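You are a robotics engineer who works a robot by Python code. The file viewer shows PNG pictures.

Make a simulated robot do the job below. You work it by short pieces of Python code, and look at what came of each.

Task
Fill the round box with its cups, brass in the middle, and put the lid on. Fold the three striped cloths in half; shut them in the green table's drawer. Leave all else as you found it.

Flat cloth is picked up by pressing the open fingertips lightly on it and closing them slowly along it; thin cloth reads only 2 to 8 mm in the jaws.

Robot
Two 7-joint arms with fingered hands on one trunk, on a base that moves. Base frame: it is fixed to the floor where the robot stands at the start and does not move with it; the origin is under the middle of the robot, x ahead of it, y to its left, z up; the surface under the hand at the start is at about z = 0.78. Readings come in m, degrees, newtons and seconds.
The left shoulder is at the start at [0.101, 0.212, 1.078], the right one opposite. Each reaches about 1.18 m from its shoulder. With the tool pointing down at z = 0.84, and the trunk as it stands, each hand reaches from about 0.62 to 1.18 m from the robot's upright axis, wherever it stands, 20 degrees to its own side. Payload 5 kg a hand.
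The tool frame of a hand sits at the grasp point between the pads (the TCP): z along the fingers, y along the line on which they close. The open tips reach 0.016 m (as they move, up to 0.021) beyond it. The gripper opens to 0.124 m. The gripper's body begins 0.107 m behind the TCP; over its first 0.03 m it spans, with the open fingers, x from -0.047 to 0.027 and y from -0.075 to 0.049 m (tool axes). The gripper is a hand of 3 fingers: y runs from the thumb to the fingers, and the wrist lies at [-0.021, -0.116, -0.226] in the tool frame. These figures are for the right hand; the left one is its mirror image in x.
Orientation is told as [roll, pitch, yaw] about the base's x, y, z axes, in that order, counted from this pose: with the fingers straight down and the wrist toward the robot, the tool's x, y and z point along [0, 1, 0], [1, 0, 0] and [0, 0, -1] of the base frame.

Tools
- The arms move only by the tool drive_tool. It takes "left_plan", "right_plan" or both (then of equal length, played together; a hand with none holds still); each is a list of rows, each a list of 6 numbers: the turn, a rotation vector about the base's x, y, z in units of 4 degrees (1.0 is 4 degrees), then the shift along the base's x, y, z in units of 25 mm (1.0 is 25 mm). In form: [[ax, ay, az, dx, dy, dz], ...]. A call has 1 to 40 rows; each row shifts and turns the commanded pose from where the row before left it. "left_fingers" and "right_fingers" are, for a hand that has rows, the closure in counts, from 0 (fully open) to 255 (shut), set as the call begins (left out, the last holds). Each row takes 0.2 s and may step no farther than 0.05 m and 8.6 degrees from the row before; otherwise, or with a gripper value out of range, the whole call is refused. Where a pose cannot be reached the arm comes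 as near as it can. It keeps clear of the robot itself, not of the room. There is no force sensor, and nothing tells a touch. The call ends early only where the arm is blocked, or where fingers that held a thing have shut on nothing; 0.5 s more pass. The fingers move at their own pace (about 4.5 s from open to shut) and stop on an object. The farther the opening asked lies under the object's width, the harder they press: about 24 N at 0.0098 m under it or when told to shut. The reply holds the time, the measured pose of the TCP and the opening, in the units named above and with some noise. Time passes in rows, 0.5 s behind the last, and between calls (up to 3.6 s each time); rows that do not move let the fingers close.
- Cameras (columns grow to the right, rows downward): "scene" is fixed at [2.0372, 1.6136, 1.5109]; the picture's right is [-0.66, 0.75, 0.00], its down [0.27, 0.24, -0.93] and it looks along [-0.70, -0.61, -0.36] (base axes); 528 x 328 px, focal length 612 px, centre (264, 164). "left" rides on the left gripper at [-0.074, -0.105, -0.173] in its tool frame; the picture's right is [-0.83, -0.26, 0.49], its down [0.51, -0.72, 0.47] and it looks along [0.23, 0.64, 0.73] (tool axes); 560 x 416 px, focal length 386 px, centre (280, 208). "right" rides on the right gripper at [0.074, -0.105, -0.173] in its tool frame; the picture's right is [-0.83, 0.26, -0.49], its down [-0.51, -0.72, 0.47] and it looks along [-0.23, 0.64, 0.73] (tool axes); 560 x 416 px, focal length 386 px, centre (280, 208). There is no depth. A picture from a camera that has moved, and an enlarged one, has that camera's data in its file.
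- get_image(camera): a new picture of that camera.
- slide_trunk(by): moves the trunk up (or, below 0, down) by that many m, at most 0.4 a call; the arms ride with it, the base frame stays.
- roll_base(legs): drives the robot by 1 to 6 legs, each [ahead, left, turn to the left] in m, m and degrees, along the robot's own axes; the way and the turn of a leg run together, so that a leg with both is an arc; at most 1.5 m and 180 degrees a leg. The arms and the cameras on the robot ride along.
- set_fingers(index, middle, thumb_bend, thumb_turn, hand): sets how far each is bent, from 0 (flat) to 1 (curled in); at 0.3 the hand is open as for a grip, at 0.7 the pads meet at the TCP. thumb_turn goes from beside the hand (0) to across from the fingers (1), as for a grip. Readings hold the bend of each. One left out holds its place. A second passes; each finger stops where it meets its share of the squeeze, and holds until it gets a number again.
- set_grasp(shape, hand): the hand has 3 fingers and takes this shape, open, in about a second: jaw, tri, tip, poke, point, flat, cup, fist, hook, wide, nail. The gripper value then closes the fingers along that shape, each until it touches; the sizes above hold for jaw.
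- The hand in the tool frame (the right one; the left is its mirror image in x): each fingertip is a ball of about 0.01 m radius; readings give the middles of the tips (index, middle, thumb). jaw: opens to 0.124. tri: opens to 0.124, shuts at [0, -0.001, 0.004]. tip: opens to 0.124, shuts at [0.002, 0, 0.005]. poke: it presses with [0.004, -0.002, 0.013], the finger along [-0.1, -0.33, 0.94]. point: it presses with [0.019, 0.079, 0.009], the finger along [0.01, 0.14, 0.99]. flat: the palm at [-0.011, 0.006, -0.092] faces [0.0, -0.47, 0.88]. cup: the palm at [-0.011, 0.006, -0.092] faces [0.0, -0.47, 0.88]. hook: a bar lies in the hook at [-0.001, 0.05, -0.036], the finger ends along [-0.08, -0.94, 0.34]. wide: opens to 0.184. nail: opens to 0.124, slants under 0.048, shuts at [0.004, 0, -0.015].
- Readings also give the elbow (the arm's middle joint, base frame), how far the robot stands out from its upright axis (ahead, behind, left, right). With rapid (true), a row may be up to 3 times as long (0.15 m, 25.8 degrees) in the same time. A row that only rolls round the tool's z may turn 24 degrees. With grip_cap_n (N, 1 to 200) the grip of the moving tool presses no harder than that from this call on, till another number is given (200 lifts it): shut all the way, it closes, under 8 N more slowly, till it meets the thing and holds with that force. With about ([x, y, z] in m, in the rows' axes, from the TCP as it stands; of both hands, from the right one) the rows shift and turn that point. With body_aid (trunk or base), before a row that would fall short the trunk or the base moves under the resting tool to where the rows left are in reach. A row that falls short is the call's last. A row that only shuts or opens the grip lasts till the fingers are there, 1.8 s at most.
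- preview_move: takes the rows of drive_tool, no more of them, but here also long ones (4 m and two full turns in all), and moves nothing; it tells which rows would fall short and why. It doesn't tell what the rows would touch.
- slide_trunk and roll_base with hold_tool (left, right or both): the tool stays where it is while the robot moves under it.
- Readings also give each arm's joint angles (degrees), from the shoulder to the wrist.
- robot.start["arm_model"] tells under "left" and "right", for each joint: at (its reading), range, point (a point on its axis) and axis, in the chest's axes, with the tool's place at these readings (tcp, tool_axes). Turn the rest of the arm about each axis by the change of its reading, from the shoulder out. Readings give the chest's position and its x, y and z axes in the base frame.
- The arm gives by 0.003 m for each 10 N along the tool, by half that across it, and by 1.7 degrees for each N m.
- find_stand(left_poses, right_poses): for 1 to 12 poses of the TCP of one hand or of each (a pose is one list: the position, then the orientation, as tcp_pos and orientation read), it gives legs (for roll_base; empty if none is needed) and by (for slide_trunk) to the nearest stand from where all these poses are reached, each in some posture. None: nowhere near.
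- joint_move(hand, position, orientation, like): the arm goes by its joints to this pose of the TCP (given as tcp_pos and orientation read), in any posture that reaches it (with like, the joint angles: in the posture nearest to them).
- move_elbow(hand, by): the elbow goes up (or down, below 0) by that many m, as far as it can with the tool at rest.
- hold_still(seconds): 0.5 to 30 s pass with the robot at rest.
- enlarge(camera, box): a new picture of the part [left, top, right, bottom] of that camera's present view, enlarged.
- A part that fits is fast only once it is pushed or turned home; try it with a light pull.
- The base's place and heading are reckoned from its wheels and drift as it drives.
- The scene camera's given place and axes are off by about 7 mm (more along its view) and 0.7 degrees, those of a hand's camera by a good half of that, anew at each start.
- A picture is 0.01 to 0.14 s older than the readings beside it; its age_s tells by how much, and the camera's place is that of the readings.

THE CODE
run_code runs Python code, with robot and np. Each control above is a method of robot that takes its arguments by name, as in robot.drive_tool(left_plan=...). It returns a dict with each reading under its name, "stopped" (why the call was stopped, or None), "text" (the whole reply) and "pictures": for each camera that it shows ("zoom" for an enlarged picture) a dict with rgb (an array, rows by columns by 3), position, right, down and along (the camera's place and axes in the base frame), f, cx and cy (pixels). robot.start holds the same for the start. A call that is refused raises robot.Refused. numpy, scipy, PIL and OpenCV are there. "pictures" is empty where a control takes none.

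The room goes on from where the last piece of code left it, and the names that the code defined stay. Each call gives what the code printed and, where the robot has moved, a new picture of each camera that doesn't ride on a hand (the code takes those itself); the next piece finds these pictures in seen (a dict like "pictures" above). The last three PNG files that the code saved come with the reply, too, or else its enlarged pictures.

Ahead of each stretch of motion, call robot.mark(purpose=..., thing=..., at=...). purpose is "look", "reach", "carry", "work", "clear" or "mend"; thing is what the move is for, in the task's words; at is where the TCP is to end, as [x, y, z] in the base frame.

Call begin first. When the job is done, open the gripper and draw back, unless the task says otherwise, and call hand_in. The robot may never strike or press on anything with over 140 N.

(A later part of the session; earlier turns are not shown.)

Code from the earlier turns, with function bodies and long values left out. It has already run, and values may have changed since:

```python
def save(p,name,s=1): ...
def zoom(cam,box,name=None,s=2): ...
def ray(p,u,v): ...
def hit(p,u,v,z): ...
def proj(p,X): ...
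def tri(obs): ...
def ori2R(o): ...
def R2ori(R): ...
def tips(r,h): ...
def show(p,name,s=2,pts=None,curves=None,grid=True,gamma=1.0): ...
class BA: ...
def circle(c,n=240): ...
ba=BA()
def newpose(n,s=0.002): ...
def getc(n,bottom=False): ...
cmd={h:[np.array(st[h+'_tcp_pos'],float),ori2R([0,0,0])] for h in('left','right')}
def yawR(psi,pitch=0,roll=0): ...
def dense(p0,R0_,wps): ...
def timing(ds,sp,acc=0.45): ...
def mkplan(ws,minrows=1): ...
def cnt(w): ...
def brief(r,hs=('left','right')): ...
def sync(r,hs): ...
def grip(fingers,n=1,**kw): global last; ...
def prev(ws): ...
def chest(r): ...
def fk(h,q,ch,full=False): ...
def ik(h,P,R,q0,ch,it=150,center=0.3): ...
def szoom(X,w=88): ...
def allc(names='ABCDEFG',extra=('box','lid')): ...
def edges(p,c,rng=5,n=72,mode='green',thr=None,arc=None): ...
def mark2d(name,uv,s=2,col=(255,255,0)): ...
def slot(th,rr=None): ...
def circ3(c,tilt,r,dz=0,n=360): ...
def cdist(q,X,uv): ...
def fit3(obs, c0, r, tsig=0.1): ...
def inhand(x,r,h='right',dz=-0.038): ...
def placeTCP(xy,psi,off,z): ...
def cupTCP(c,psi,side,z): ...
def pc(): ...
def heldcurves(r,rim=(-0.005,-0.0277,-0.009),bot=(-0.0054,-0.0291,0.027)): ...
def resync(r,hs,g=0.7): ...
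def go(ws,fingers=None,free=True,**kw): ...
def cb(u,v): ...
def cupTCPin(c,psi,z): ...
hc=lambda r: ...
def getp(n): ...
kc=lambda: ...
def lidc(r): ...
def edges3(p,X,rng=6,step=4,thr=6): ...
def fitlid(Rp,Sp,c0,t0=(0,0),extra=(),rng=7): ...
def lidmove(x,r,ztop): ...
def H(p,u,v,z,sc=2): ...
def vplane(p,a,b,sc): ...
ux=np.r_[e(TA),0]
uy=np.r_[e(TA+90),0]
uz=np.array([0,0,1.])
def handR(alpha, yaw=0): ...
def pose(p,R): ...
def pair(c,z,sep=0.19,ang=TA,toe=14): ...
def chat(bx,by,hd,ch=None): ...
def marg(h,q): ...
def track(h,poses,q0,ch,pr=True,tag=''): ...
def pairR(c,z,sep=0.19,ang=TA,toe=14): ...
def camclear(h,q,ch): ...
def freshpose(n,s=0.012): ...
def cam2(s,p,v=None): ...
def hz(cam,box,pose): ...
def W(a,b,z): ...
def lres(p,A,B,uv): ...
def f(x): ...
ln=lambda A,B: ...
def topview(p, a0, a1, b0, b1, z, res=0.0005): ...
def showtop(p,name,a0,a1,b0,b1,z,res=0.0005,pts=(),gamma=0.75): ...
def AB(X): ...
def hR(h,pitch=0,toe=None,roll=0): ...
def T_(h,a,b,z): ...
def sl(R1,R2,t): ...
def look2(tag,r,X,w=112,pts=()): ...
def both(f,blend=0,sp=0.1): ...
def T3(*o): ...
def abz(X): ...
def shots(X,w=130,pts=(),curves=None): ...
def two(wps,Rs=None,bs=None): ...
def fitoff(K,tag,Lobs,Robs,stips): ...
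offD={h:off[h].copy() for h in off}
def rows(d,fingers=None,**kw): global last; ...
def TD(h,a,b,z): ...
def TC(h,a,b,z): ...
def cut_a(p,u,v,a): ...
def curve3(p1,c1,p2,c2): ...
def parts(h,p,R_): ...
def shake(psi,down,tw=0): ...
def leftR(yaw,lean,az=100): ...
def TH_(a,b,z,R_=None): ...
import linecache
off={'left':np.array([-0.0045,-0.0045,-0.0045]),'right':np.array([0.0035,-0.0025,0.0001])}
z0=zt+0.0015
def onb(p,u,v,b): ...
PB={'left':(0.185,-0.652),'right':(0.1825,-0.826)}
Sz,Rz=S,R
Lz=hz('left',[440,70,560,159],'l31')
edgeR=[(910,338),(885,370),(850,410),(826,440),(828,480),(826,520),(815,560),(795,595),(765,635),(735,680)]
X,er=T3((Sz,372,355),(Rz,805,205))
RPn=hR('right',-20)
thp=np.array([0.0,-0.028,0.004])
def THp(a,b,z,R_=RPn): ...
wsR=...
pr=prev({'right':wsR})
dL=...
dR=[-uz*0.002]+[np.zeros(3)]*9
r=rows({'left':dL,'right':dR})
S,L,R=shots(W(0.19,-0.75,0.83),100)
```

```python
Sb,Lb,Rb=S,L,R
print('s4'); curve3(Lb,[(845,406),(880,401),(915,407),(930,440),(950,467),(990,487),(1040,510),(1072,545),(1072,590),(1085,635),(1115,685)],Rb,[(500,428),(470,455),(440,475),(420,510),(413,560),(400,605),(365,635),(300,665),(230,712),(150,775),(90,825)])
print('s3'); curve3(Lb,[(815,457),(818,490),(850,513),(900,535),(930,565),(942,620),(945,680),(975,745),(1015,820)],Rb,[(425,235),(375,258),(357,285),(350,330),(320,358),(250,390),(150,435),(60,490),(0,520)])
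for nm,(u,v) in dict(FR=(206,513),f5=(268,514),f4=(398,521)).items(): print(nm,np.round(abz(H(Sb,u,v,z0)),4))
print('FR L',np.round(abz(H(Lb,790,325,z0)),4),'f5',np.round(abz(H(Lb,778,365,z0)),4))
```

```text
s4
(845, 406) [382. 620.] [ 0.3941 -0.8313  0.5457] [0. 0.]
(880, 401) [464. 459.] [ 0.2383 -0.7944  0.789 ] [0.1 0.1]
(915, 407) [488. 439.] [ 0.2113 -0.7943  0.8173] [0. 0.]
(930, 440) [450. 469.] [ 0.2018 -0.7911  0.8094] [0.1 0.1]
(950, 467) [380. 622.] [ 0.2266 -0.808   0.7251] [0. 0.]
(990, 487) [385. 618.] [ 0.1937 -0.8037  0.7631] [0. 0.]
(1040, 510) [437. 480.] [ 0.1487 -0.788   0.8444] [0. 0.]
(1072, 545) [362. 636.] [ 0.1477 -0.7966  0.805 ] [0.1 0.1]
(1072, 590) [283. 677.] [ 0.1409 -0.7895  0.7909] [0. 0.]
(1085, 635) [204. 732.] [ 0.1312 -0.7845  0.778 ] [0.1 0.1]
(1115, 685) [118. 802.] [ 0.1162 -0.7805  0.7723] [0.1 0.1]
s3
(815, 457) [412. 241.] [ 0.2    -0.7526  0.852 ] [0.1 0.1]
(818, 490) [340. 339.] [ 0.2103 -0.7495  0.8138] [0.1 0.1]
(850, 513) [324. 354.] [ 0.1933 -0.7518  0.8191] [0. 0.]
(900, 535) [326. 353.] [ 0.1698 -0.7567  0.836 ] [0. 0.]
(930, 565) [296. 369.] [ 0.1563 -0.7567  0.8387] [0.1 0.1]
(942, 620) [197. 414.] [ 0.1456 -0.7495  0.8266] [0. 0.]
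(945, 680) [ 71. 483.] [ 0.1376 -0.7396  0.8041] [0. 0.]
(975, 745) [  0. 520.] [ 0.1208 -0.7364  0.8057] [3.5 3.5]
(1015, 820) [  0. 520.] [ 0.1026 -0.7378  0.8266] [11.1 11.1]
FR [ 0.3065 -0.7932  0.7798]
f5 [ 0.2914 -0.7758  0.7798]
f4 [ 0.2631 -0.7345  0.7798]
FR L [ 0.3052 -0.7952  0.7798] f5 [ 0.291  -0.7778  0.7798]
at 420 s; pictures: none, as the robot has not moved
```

```python
RRp=hR('right',0.5)
wsR=[(T_('right',0.200,-0.838,0.826),sl(RPn,RRp,0.45),0.008,0.06),(T_('right',0.187,-0.829,0.829),RRp,0.008,0.06),(T_('right',0.187,-0.810,0.800),None,0.002,0.04),(T_('right',0.187,-0.806,0.7928),None,0,0.018)]
pL=cmd['left'][0].copy()
wsL=[(pL,None,0,0.05),(pL,None,0,0.05),(pL-0.005*uz,None,0.002,0.04),(pL-0.007*uz,None,0,0.018)]
ws={'left':wsL,'right':wsR}
pr=prev(ws)
if 'every row is in reach' in pr['text']:
    robot.mark(purpose='reach',thing='blue striped cloth (its midline, right hand)',at=list(wsR[-1][0]))
    r=go(ws,{'right':cnt(0.036)},free=False)
    print(r['right_fingertips'],[np.round(abz(t+off['right']),4) for t in tips(r,'right')])
    S,L,R=shots(W(0.19,-0.75,0.83),100)
```

```text
every row is in reach
left fingertips at the last pose, as now bent (base frame): [[0.625, -0.163, 0.9], [0.63, -0.143, 0.901], [0.607, -0.152, 0.902]]
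right fingertips at the last pose, as now bent (base frame): [[0.628, -0.281, 0.787], [0.63, -0.304, 0.787], [0.575, -0.295, 0.789]]
left pos [0.6203, -0.1563, 0.9038] ori [0.2, -0.9, -13.8] open 0.0028 err [ 1.  -1.2 -1.1] q [114.5, -3.4, -87.4, 103.2, 44.9, -95.7, 89.3]
right pos [0.6034, -0.2927, 0.7935] ori [0.0, 0.5, 6.5] open 0.0364 err [0.7 0.4 0.8] q [128.7, 95.8, -115.2, 124.8, -122.1, 42.6, -145.2]
t 425.0 stopped None
[[0.0081, 0.0274, 0.005], [-0.0146, 0.0273, 0.0049], [-0.0005, -0.0298, 0.0039]] [array([ 0.2132, -0.7928,  0.7884]), array([ 0.217 , -0.8152,  0.7885]), array([ 0.1584, -0.8113,  0.79  ])]
at 425 s; pictures: scene, b.png, a.png, c.png
```

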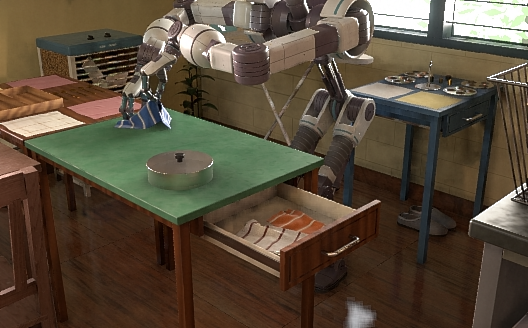

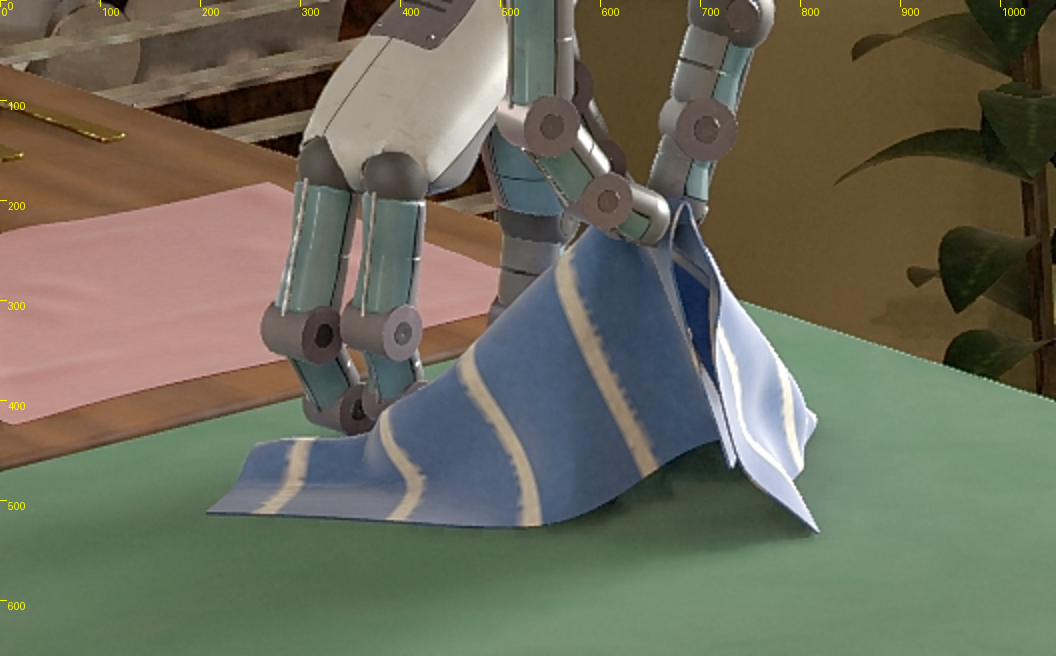

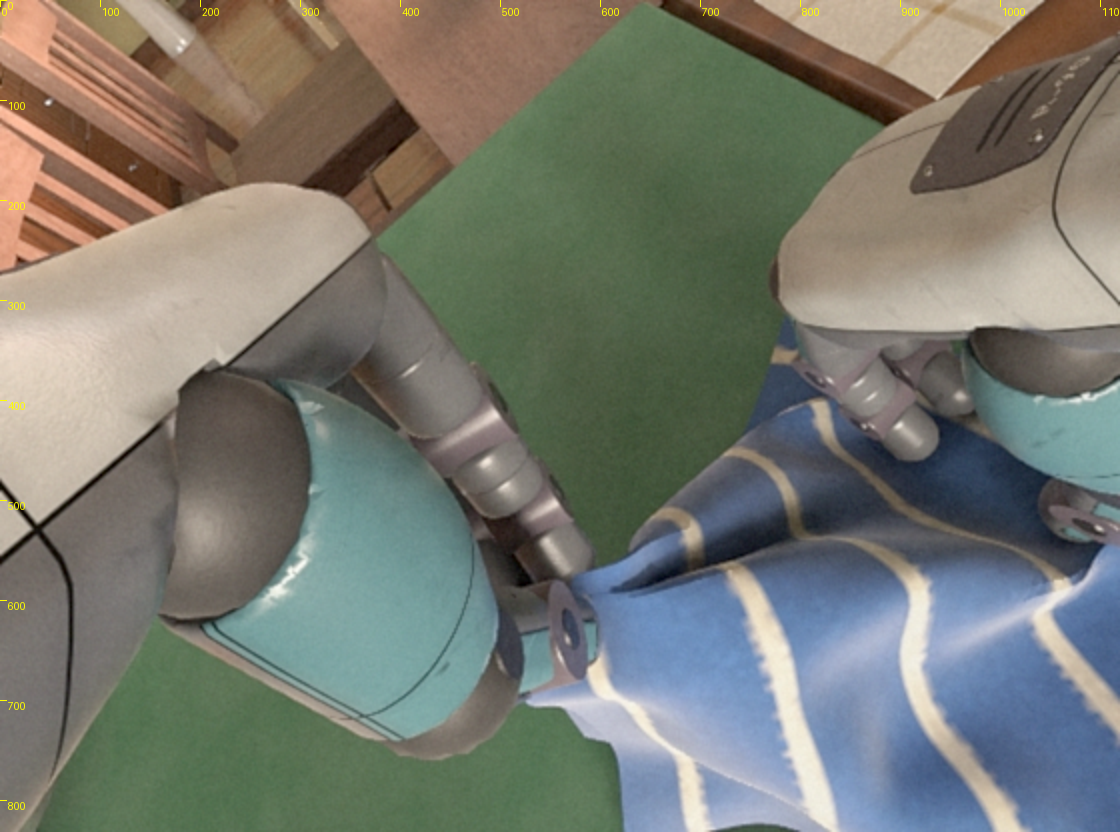

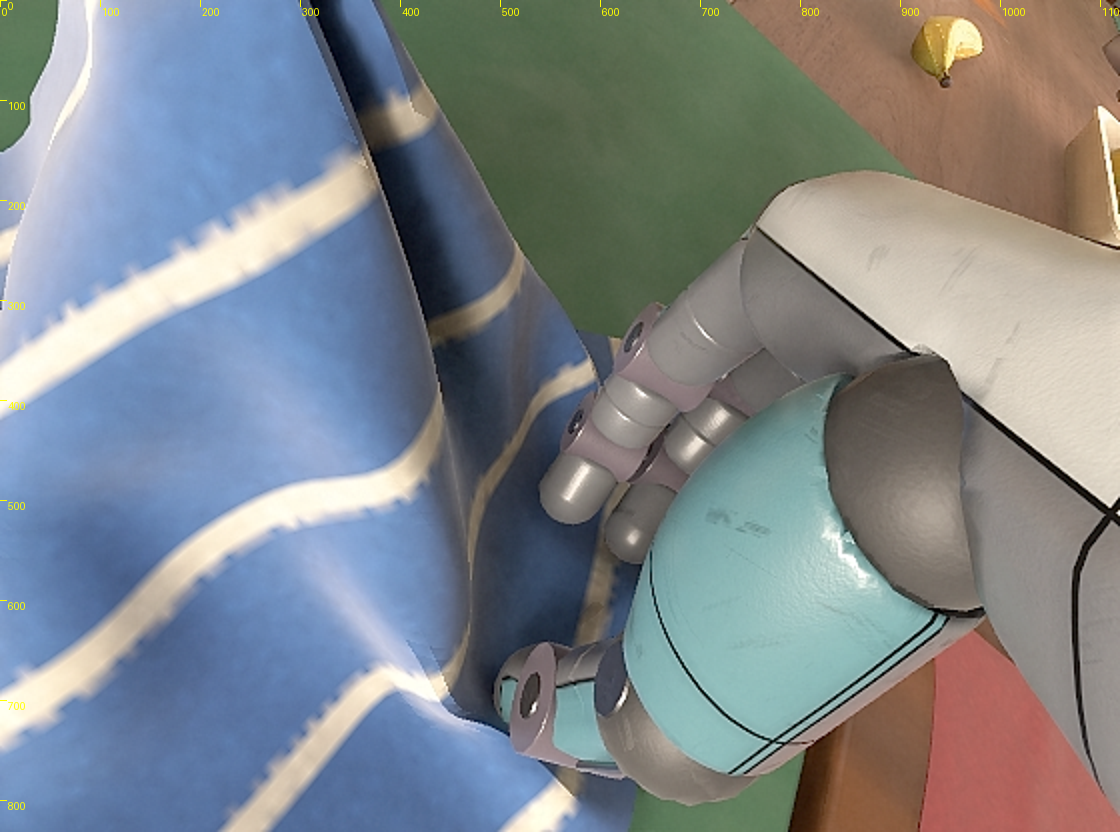

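```python
robot.mark(purpose='work',thing='blue striped cloth (pinch its midline with the right hand)',at=list(cmd['right'][0]+0.007*ux-0.003*uz))
r=rows({'right':[ux*0.001-uz*0.0012]+[ux*0.001-uz*0.0003]*6+[np.zeros(3)]*3},{'right':255})
print(r['right_opening'],[np.round(abz(t+off['right']),4) for t in tips(r,'right')])
S,L,R=shots(W(0.19,-0.75,0.83),100)
R2=hz('right',[200,235,350,346],'r31'); show(ba.cam(R2),'b.png',gamma=0.5)
```

```text
right pos [0.6083, -0.2916, 0.7947] ori [0.2, 1.0, 6.7] open 0.0066 err [-1.4  1.9  5. ] q [128.5, 94.8, -114.8, 123.9, -120.9, 42.8, -145.8]
t 427.5 stopped None
   right [[0.0092, 0.0172, 0.0045], [-0.0164, 0.023, 0.0033], [0.0001, -0.012, 0.0049]] [0.65, 0.62, 0.7, 1.0]
0.0066 [array([ 0.2077, -0.7921,  0.79  ]), array([ 0.218 , -0.8162,  0.791 ]), array([ 0.1806, -0.8062,  0.7901])]
at 428 s; pictures: scene, a.png, c.png, b.png
```

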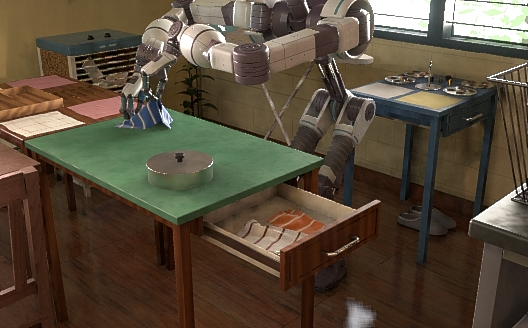

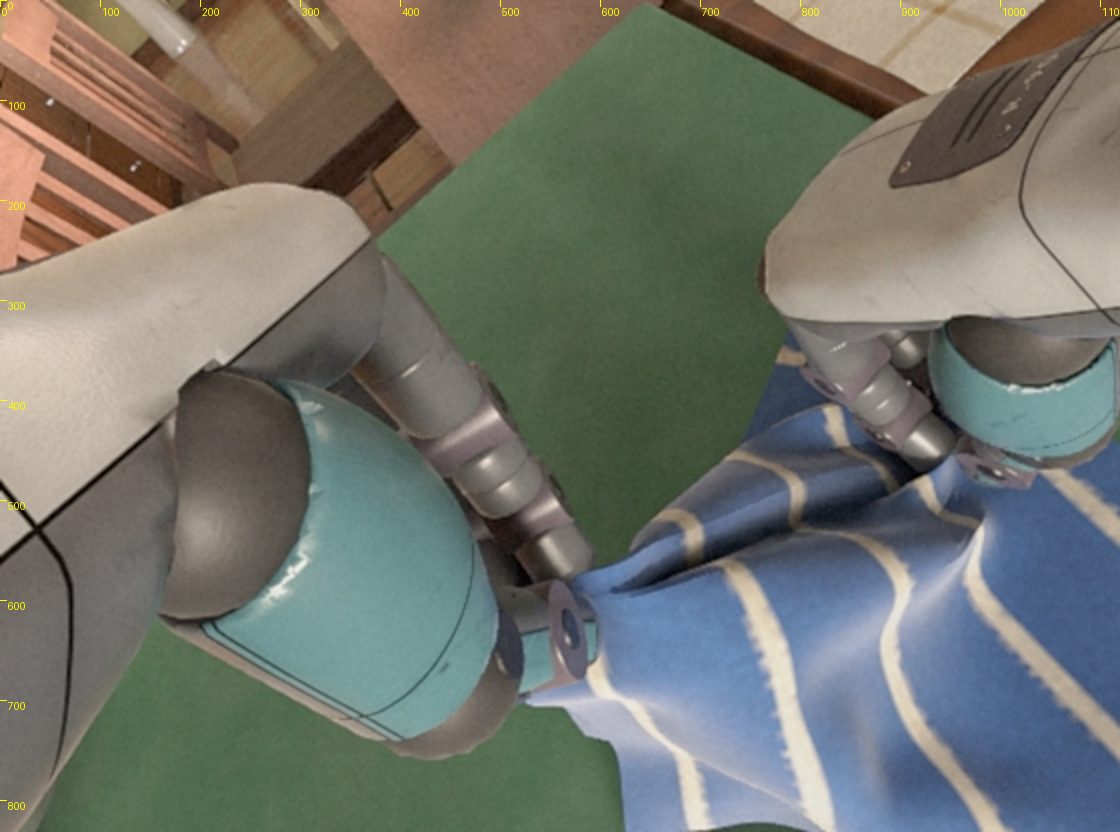

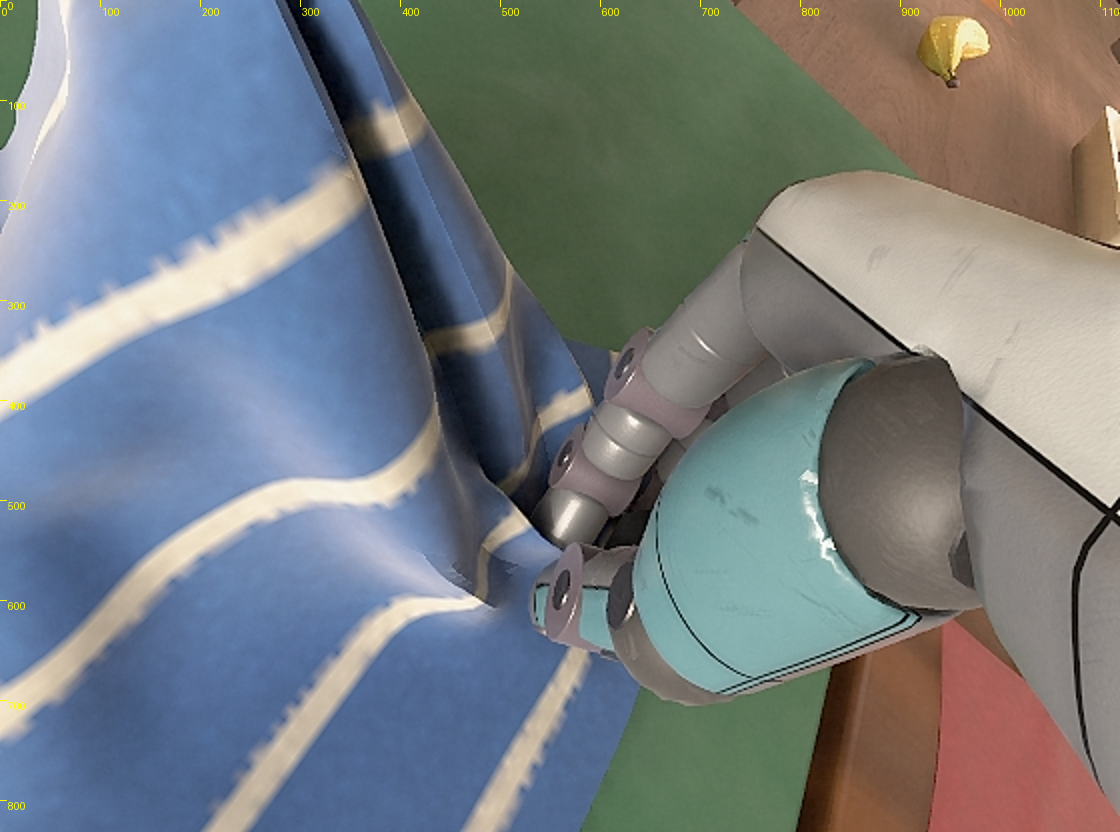

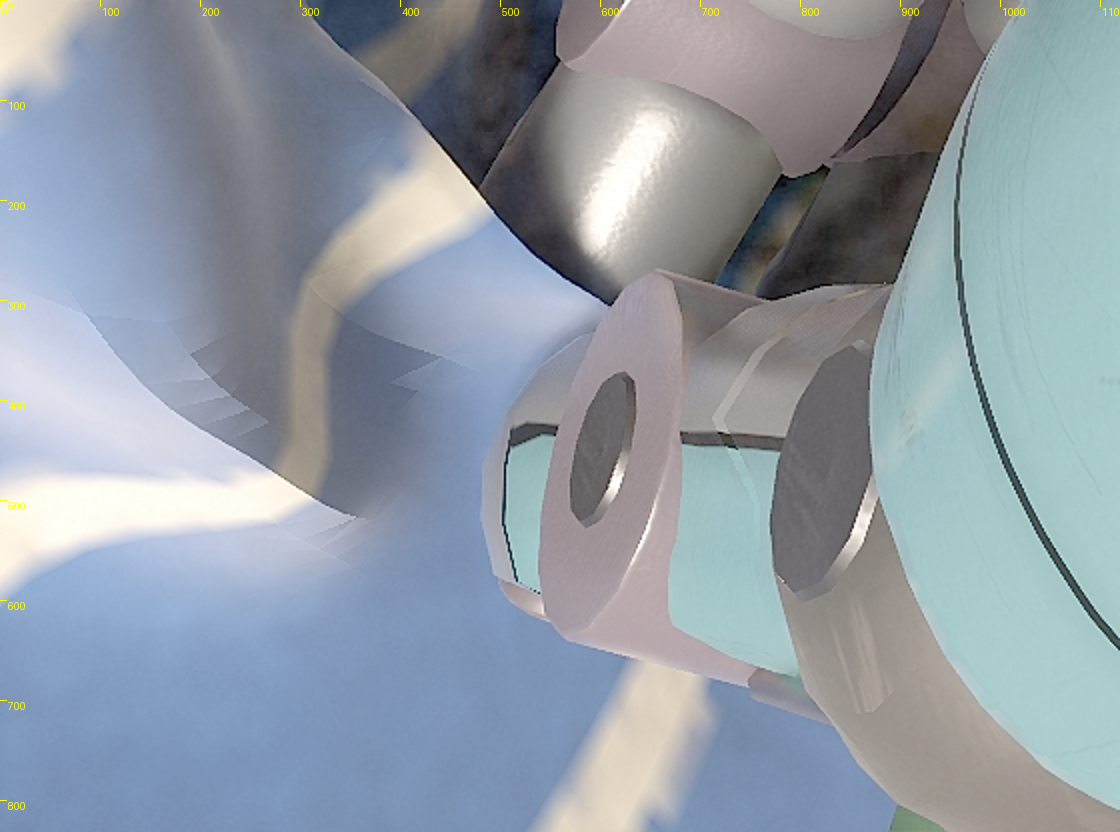

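```python
r=rows({'right':[uz*0.0013+ux*0.001,uz*0.0012+ux*0.0005]+[np.zeros(3)]*3},{'right':255})
print(r['right_opening'],[np.round(abz(t+off['right']),4) for t in tips(r,'right')])
S,L,R=shots(W(0.19,-0.75,0.83),100)
R2=hz('right',[200,235,350,346],'r31'); show(ba.cam(R2),'b.png',gamma=0.5)
L2=hz('left',[420,180,550,277],'l31'); show(ba.cam(L2),'a.png',gamma=0.5)
```

```text
right pos [0.6116, -0.292, 0.7924] ori [0.2, 0.6, 6.7] open 0.0058 err [0.4 1.6 0.2] q [128.3, 94.7, -114.9, 123.8, -121.6, 42.3, -145.2]
t 429.4 stopped None
   right [[0.0077, 0.0139, 0.0042], [-0.0143, 0.0147, 0.0019], [-0.0007, -0.0031, 0.0027]] [0.68, 0.7, 0.7, 1.0]
0.0058 [array([ 0.208 , -0.7943,  0.7882]), array([ 0.2128, -0.8158,  0.7904]), array([ 0.1928, -0.8056,  0.7898])]
at 430 s; pictures: scene, c.png, b.png, a.png
```

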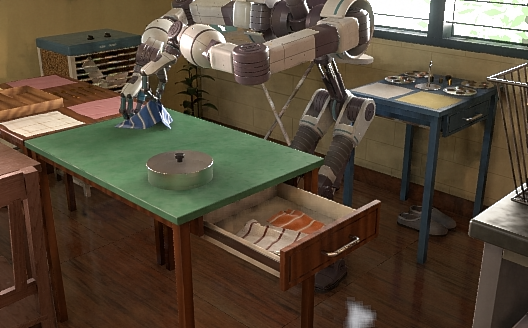

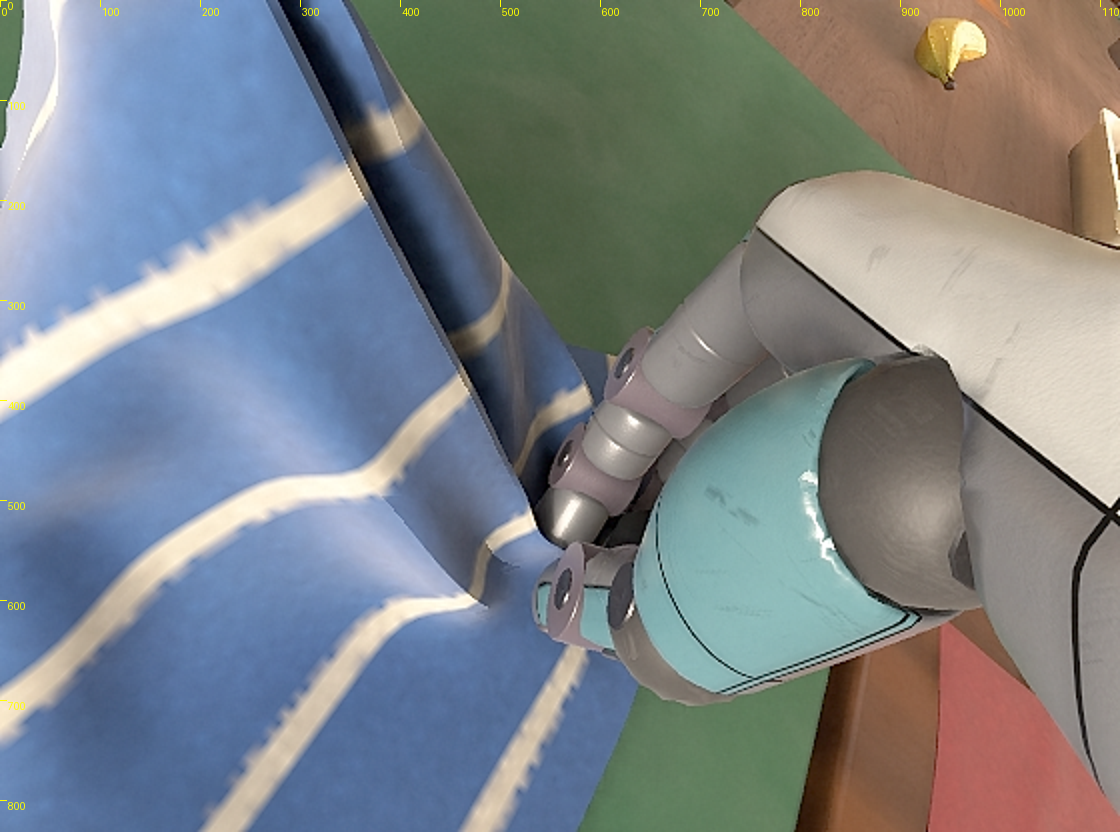

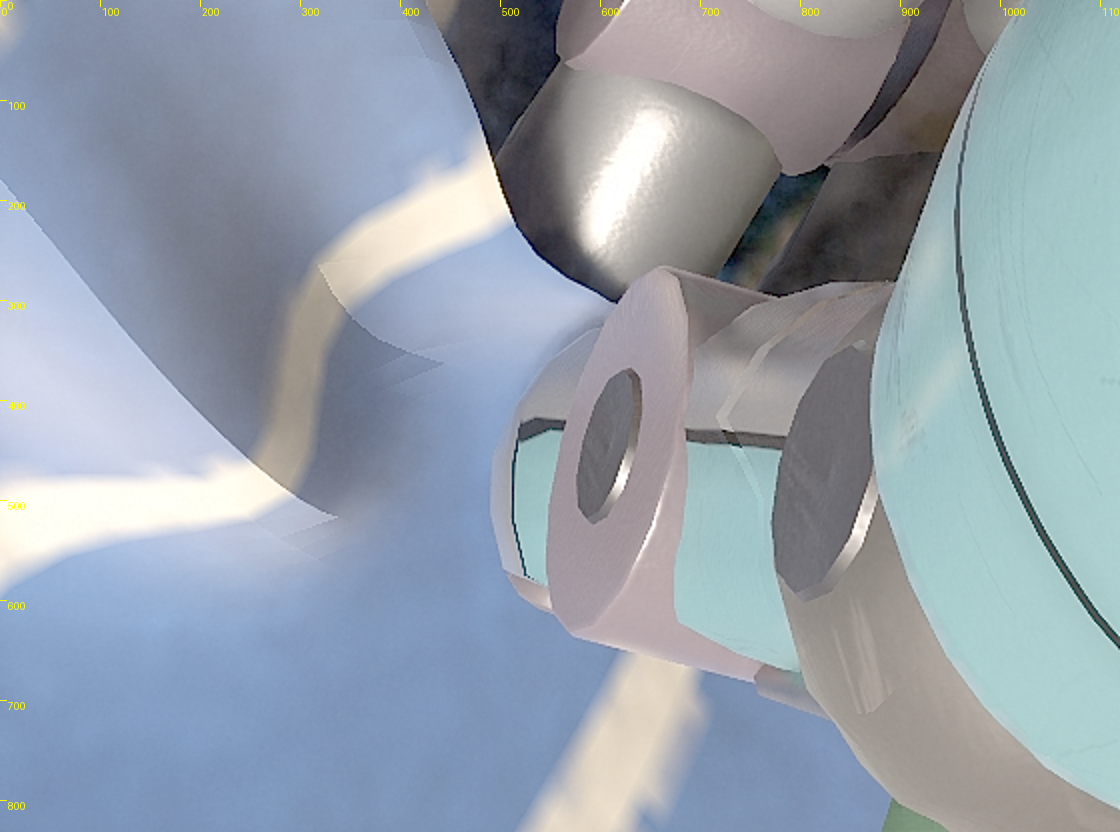

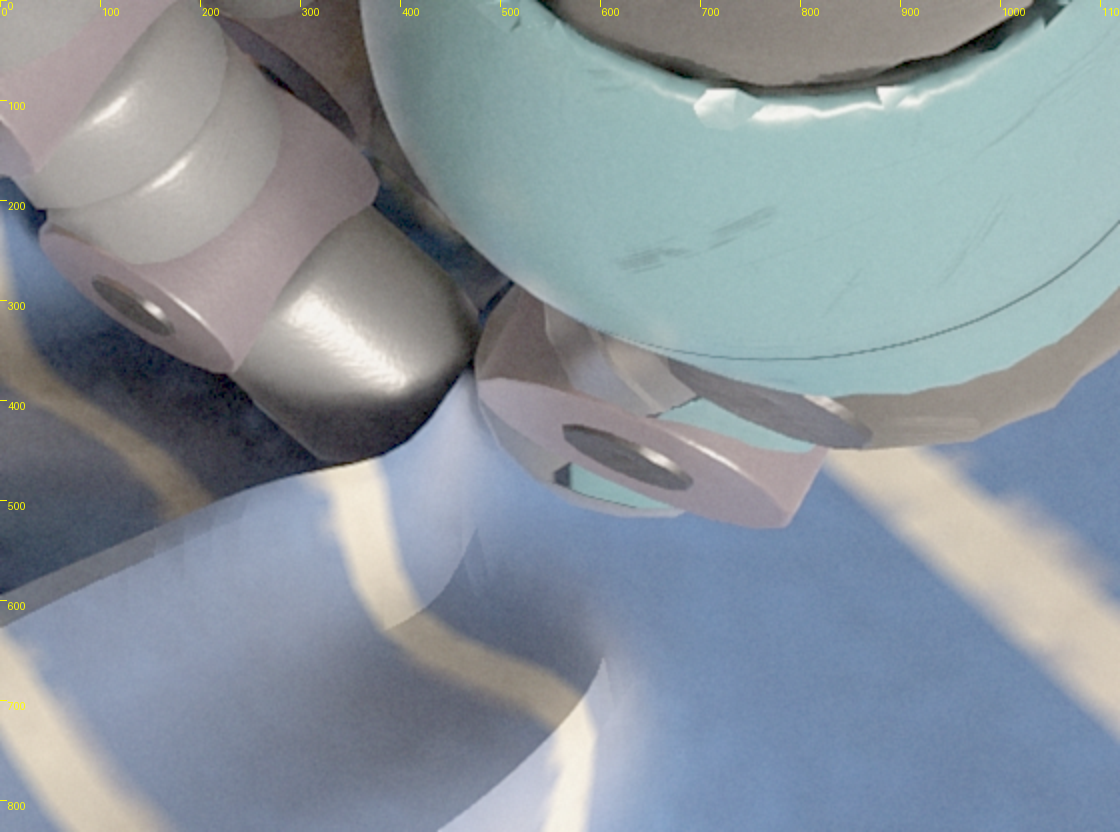

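```python
robot.mark(purpose='work',thing='blue striped cloth (lift by the midline to fold it)',at=list(cmd['right'][0]+[0,0,0.033]))
r=rows({'right':[uz*z_-uy*y_ for z_,y_ in zip([0.002,0.003,0.004,0.006,0.007,0.007,0.004],[0,0,0.0005,0.001,0.002,0.002,0.001])]+[np.zeros(3)]})
print(r['right_opening'],[np.round(abz(t+off['right']),4) for t in tips(r,'right')])
S,L,R=shots(W(0.19,-0.75,0.83),100)
```

```text
right pos [0.6111, -0.2991, 0.8241] ori [0.1, 0.6, 6.6] open 0.006 err [ 0.3  1.  -1.1] q [129.2, 96.3, -111.1, 124.4, -116.9, 45.6, -149.2]
t 431.3 stopped None
   right [[0.0099, 0.0142, 0.0036], [-0.0143, 0.0147, 0.0019], [-0.0007, -0.0031, 0.0027]] [0.68, 0.69, 0.7, 1.0]
0.006 [array([ 0.2079, -0.7993,  0.8205]), array([ 0.2127, -0.823 ,  0.8221]), array([ 0.1928, -0.8127,  0.8215])]
at 431 s; pictures: scene, b.png, a.png, c.png
```

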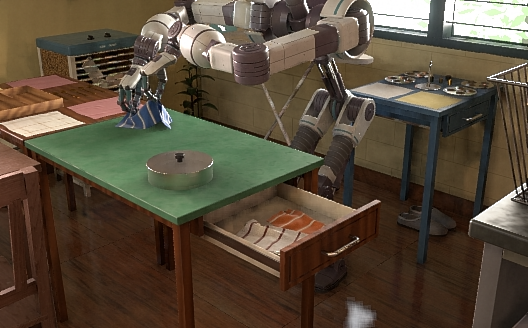

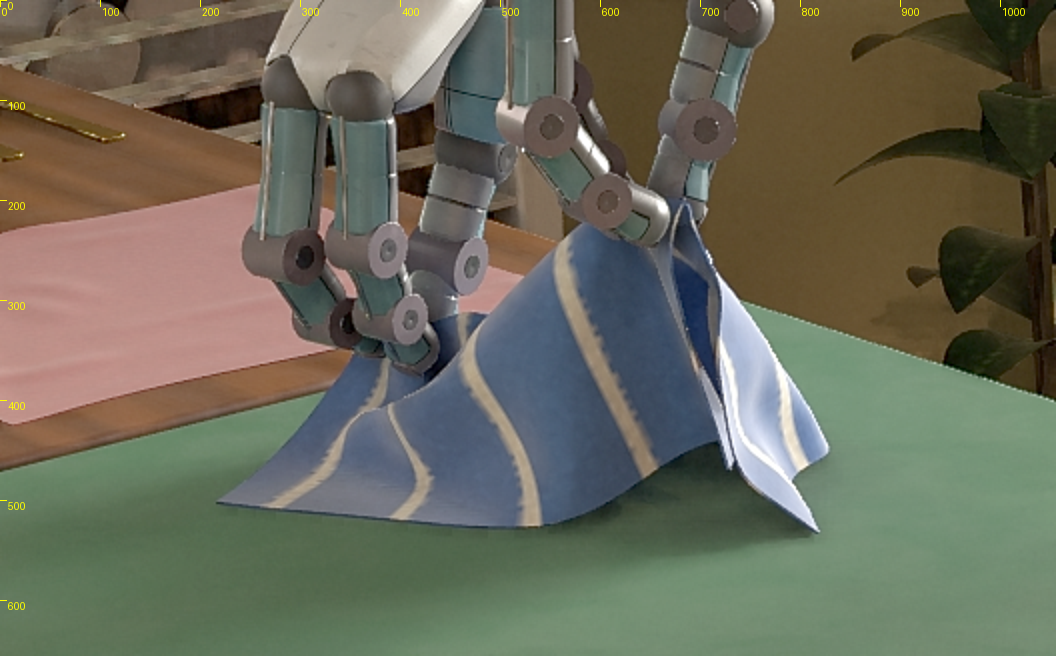

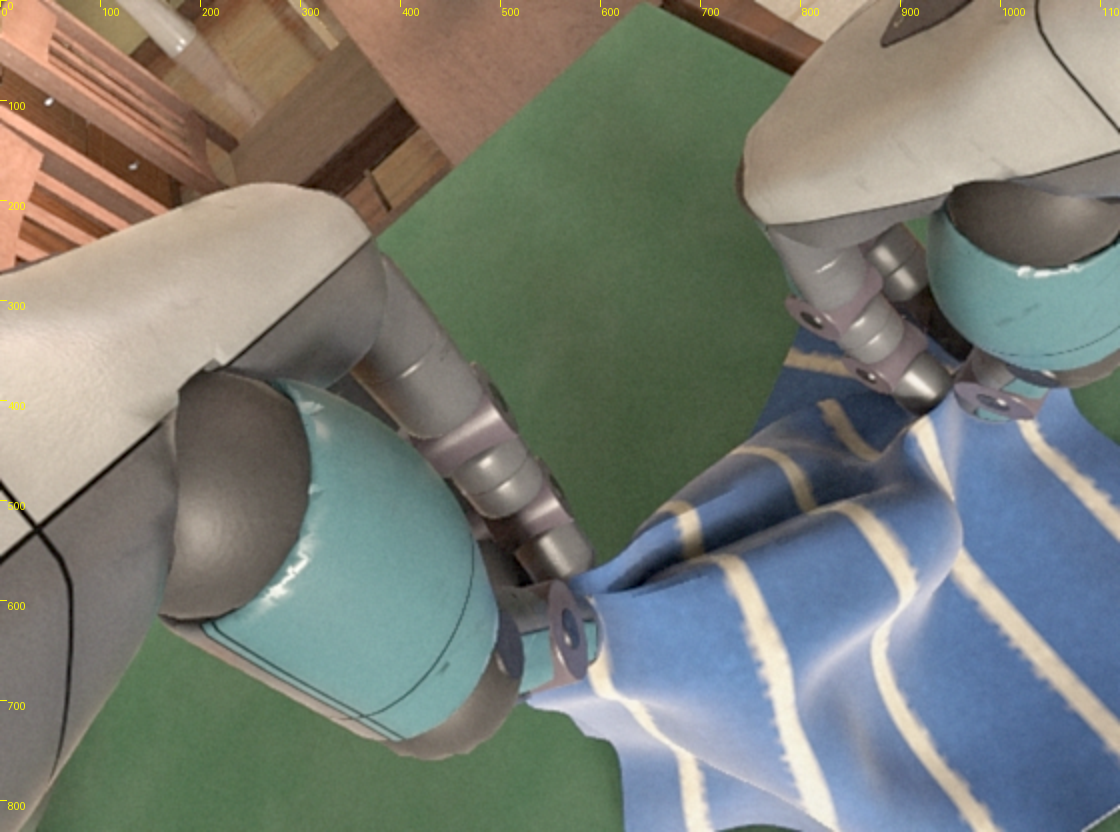

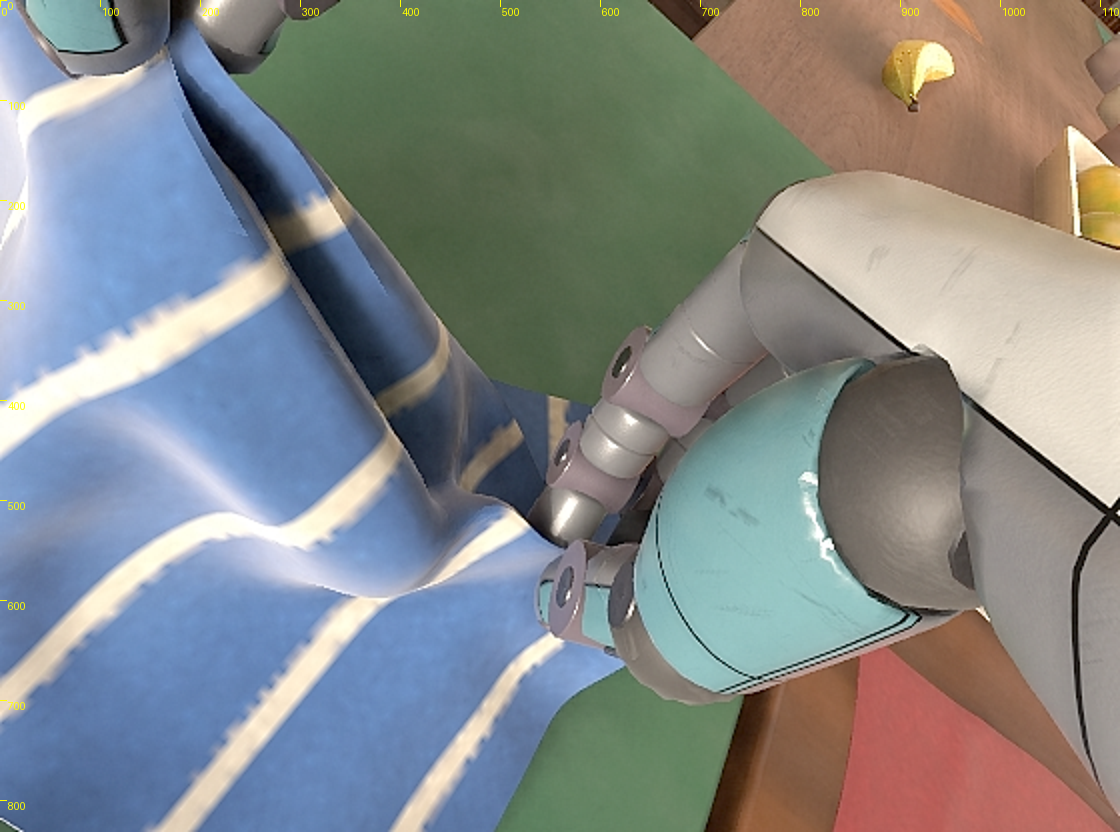

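```python
Sb,Lb,Rb=S,L,R
f5=abz(H(Sb,274,507,z0)); FR=abz(H(Sb,216,502,z0)); print(f5,FR,abz(H(Lb,788,358,z0)),abz(H(Rb,555,398,z0)))
# s5 far flap: assume it stays in a vertical plane from f5 to the pinch
P5=np.array([0.205,-0.822,0.815])
def onplane(p,u,v,A,B):
    X0=abz(H(p,u,v,0.78)); X1=abz(H(p,u,v,0.86)); n=np.cross(B-A,[0,0,1.]); t=((A-X0)@n)/((X1-X0)@n); return X0+t*(X1-X0)
pts=[onplane(Sb,u,v,f5,P5) for u,v in [(274,507),(305,485),(330,460),(345,430),(365,412),(381,395),(386,362)]]
print(np.round(pts,3),np.sum(np.linalg.norm(np.diff(pts,axis=0),axis=1)))
print('near hem', np.round(abz(H(Lb,1090,828,z0)),3),np.round(abz(H(Lb,1120,808,z0)),3),np.round(abz(H(Rb,0,818,z0)),3),np.round(abz(H(Rb,22,831,z0)),3))
print([np.round(abz(cmd[h][0]+off[h]),4) for h in cmd])
```

```text
[ 0.2852 -0.7812  0.7798] [ 0.2967 -0.8017  0.7798] [ 0.2852 -0.7818  0.7798] [ 0.2838 -0.784   0.7798]
[[ 0.285 -0.781  0.78 ]
 [ 0.265 -0.792  0.781]
 [ 0.248 -0.8    0.785]
 [ 0.237 -0.806  0.793]
 [ 0.223 -0.813  0.795]
 [ 0.212 -0.819  0.798]
 [ 0.206 -0.821  0.81 ]] 0.09860694110902922
near hem [ 0.09  -0.744  0.78 ] [ 0.09  -0.754  0.78 ] [ 0.09  -0.737  0.78 ] [ 0.091 -0.743  0.78 ]
[array([ 0.187 , -0.6698,  0.9004]), array([ 0.1955, -0.8125,  0.8253])]
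at 431 s; pictures: none, as the robot has not moved
```

```python
ws={'left':[(T_('left',0.187,-0.665,0.912),None,0.02,0.08),(T_('left',0.187,-0.657,0.945),None,0,0.08)],
    'right':[(T_('right',0.187,-0.831,0.875),None,0.02,0.08),(T_('right',0.180,-0.830,0.945),hR('right',-0.8),0,0.08)]}
pr=prev(ws)
if 'every row is in reach' in pr['text']:
    robot.mark(purpose='work',thing='blue striped cloth (lift by the midline to fold it)',at=list(ws['right'][-1][0]))
    r=go(ws,post=3)
    print(r['left_opening'],r['right_opening'],r['left_fingertips'],r['right_fingertips'])
    S,L,R=shots(W(0.19,-0.745,0.89),100)
```

```text
every row is in reach
left fingertips at the last pose, as now bent (base frame): [[0.626, -0.15, 0.944], [0.631, -0.13, 0.945], [0.608, -0.139, 0.947]]
right fingertips at the last pose, as now bent (base frame): [[0.608, -0.305, 0.941], [0.61, -0.329, 0.943], [0.592, -0.317, 0.942]]
left pos [0.6212, -0.1438, 0.9493] ori [0.2, -0.9, -13.8] open 0.0028 err [ 1.1 -1.5 -0.2] q [122.0, -1.9, -88.1, 105.0, 52.1, -93.9, 91.6]
right pos [0.594, -0.3158, 0.9433] ori [-0.2, -0.6, 6.4] open 0.006 err [-0.2  0.8 -1.6] q [138.3, 101.6, -102.7, 127.1, -104.3, 58.9, -157.8]
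t 434.5 stopped None
0.0028 0.006 [[-0.0052, 0.0069, 0.0039], [0.0148, 0.0062, 0.0039], [0.0008, -0.0131, 0.0021]] [[0.0099, 0.0142, 0.0036], [-0.0143, 0.0147, 0.0019], [-0.0007, -0.0031, 0.0027]]
at 435 s; pictures: scene, b.png, a.png, c.png
```

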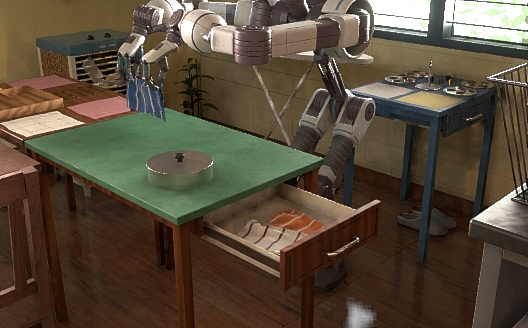

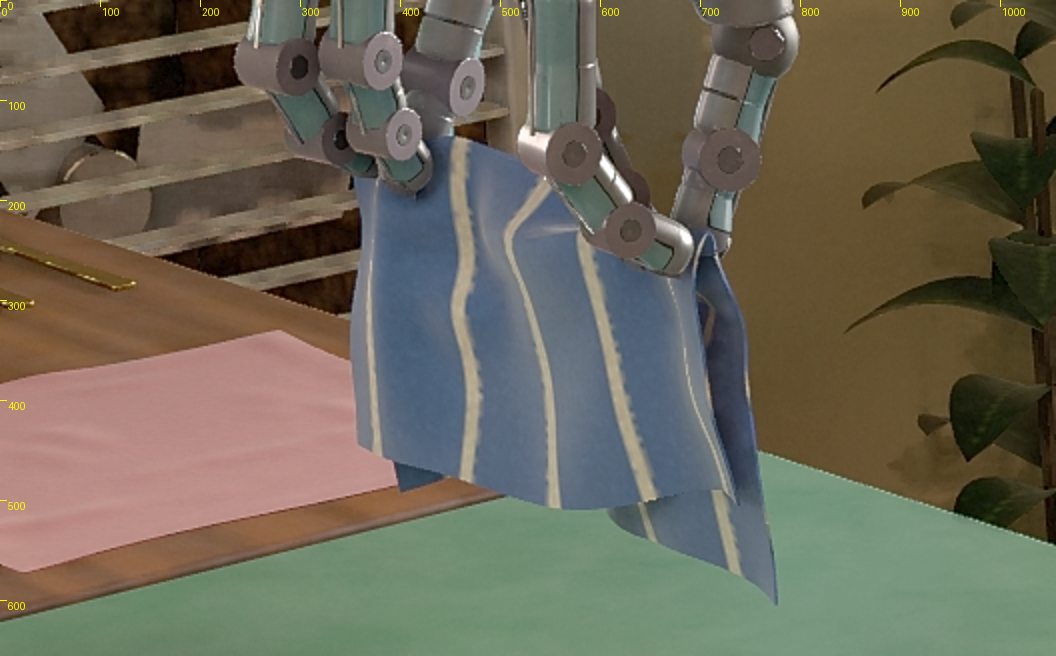

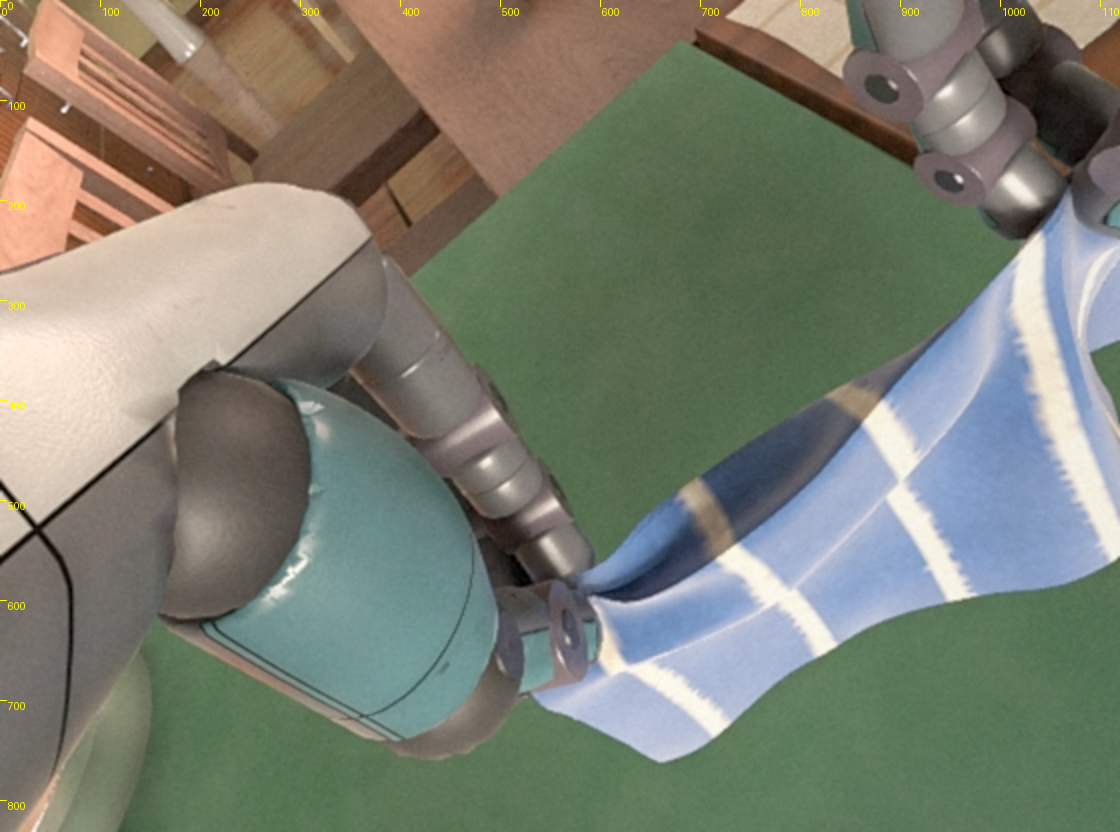

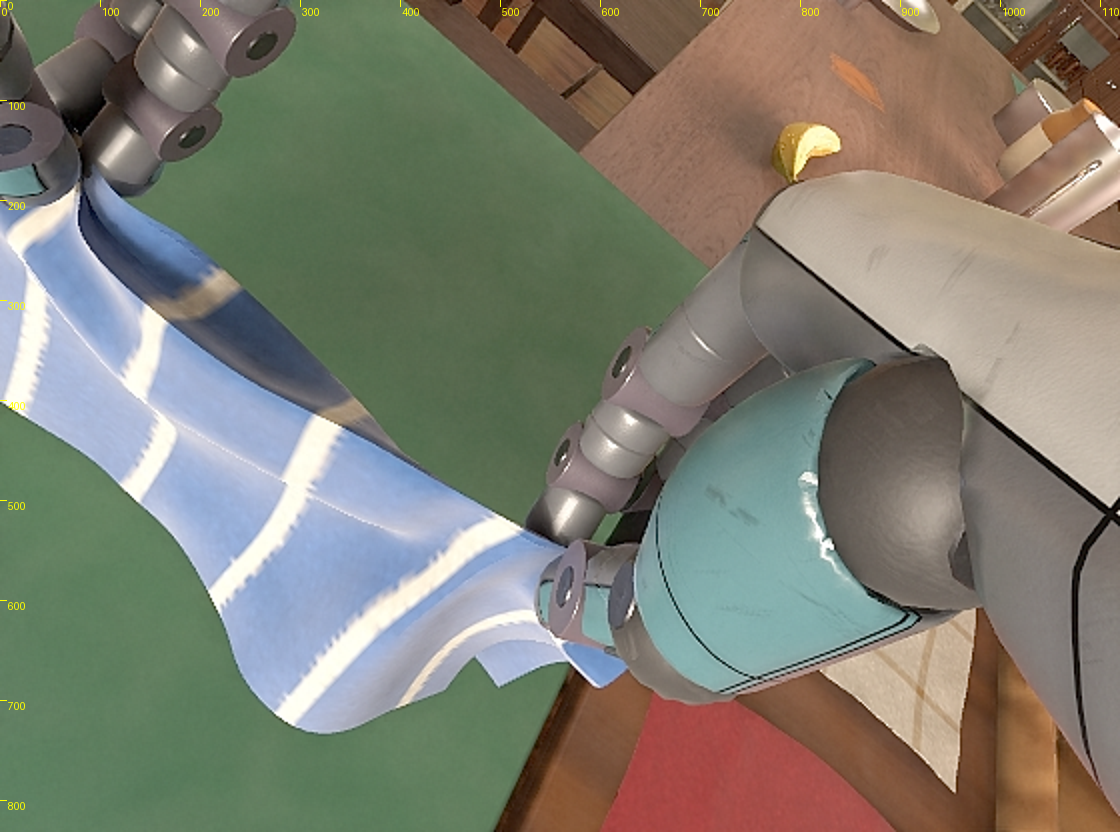

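```python
robot.mark(purpose='carry',thing='blue striped cloth, hanging folded, to the drawer',at=list(TD('right',0.2,0.049,0.68)))
r=robot.roll_base(legs=[[0.001,0.315,0.3]]); last=r; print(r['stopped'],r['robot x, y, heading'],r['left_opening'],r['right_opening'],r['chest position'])
sync(r,['left','right'])
off={h:offD[h].copy() for h in offD}
print([np.round(abz(cmd[h][0]+off[h]),4) for h in cmd],r['left_orientation'],r['right_orientation'])
S,L,R=shots(W(0.19,-0.43,0.89),110)
src=''.join(linecache.getlines('code93')); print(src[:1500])
```

```text
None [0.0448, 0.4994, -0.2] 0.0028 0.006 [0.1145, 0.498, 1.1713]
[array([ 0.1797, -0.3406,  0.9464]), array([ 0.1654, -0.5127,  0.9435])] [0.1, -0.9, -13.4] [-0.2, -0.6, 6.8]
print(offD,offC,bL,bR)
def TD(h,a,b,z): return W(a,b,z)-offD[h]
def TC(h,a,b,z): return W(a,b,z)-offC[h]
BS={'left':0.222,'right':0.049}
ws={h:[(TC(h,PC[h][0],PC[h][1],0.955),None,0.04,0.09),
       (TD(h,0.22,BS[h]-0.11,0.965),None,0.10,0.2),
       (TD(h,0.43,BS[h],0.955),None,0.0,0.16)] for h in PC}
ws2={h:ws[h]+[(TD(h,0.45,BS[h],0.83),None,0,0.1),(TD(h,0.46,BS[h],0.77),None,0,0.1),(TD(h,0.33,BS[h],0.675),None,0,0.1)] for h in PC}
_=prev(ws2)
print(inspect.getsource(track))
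at 439 s; pictures: scene, b.png, a.png, c.png
```

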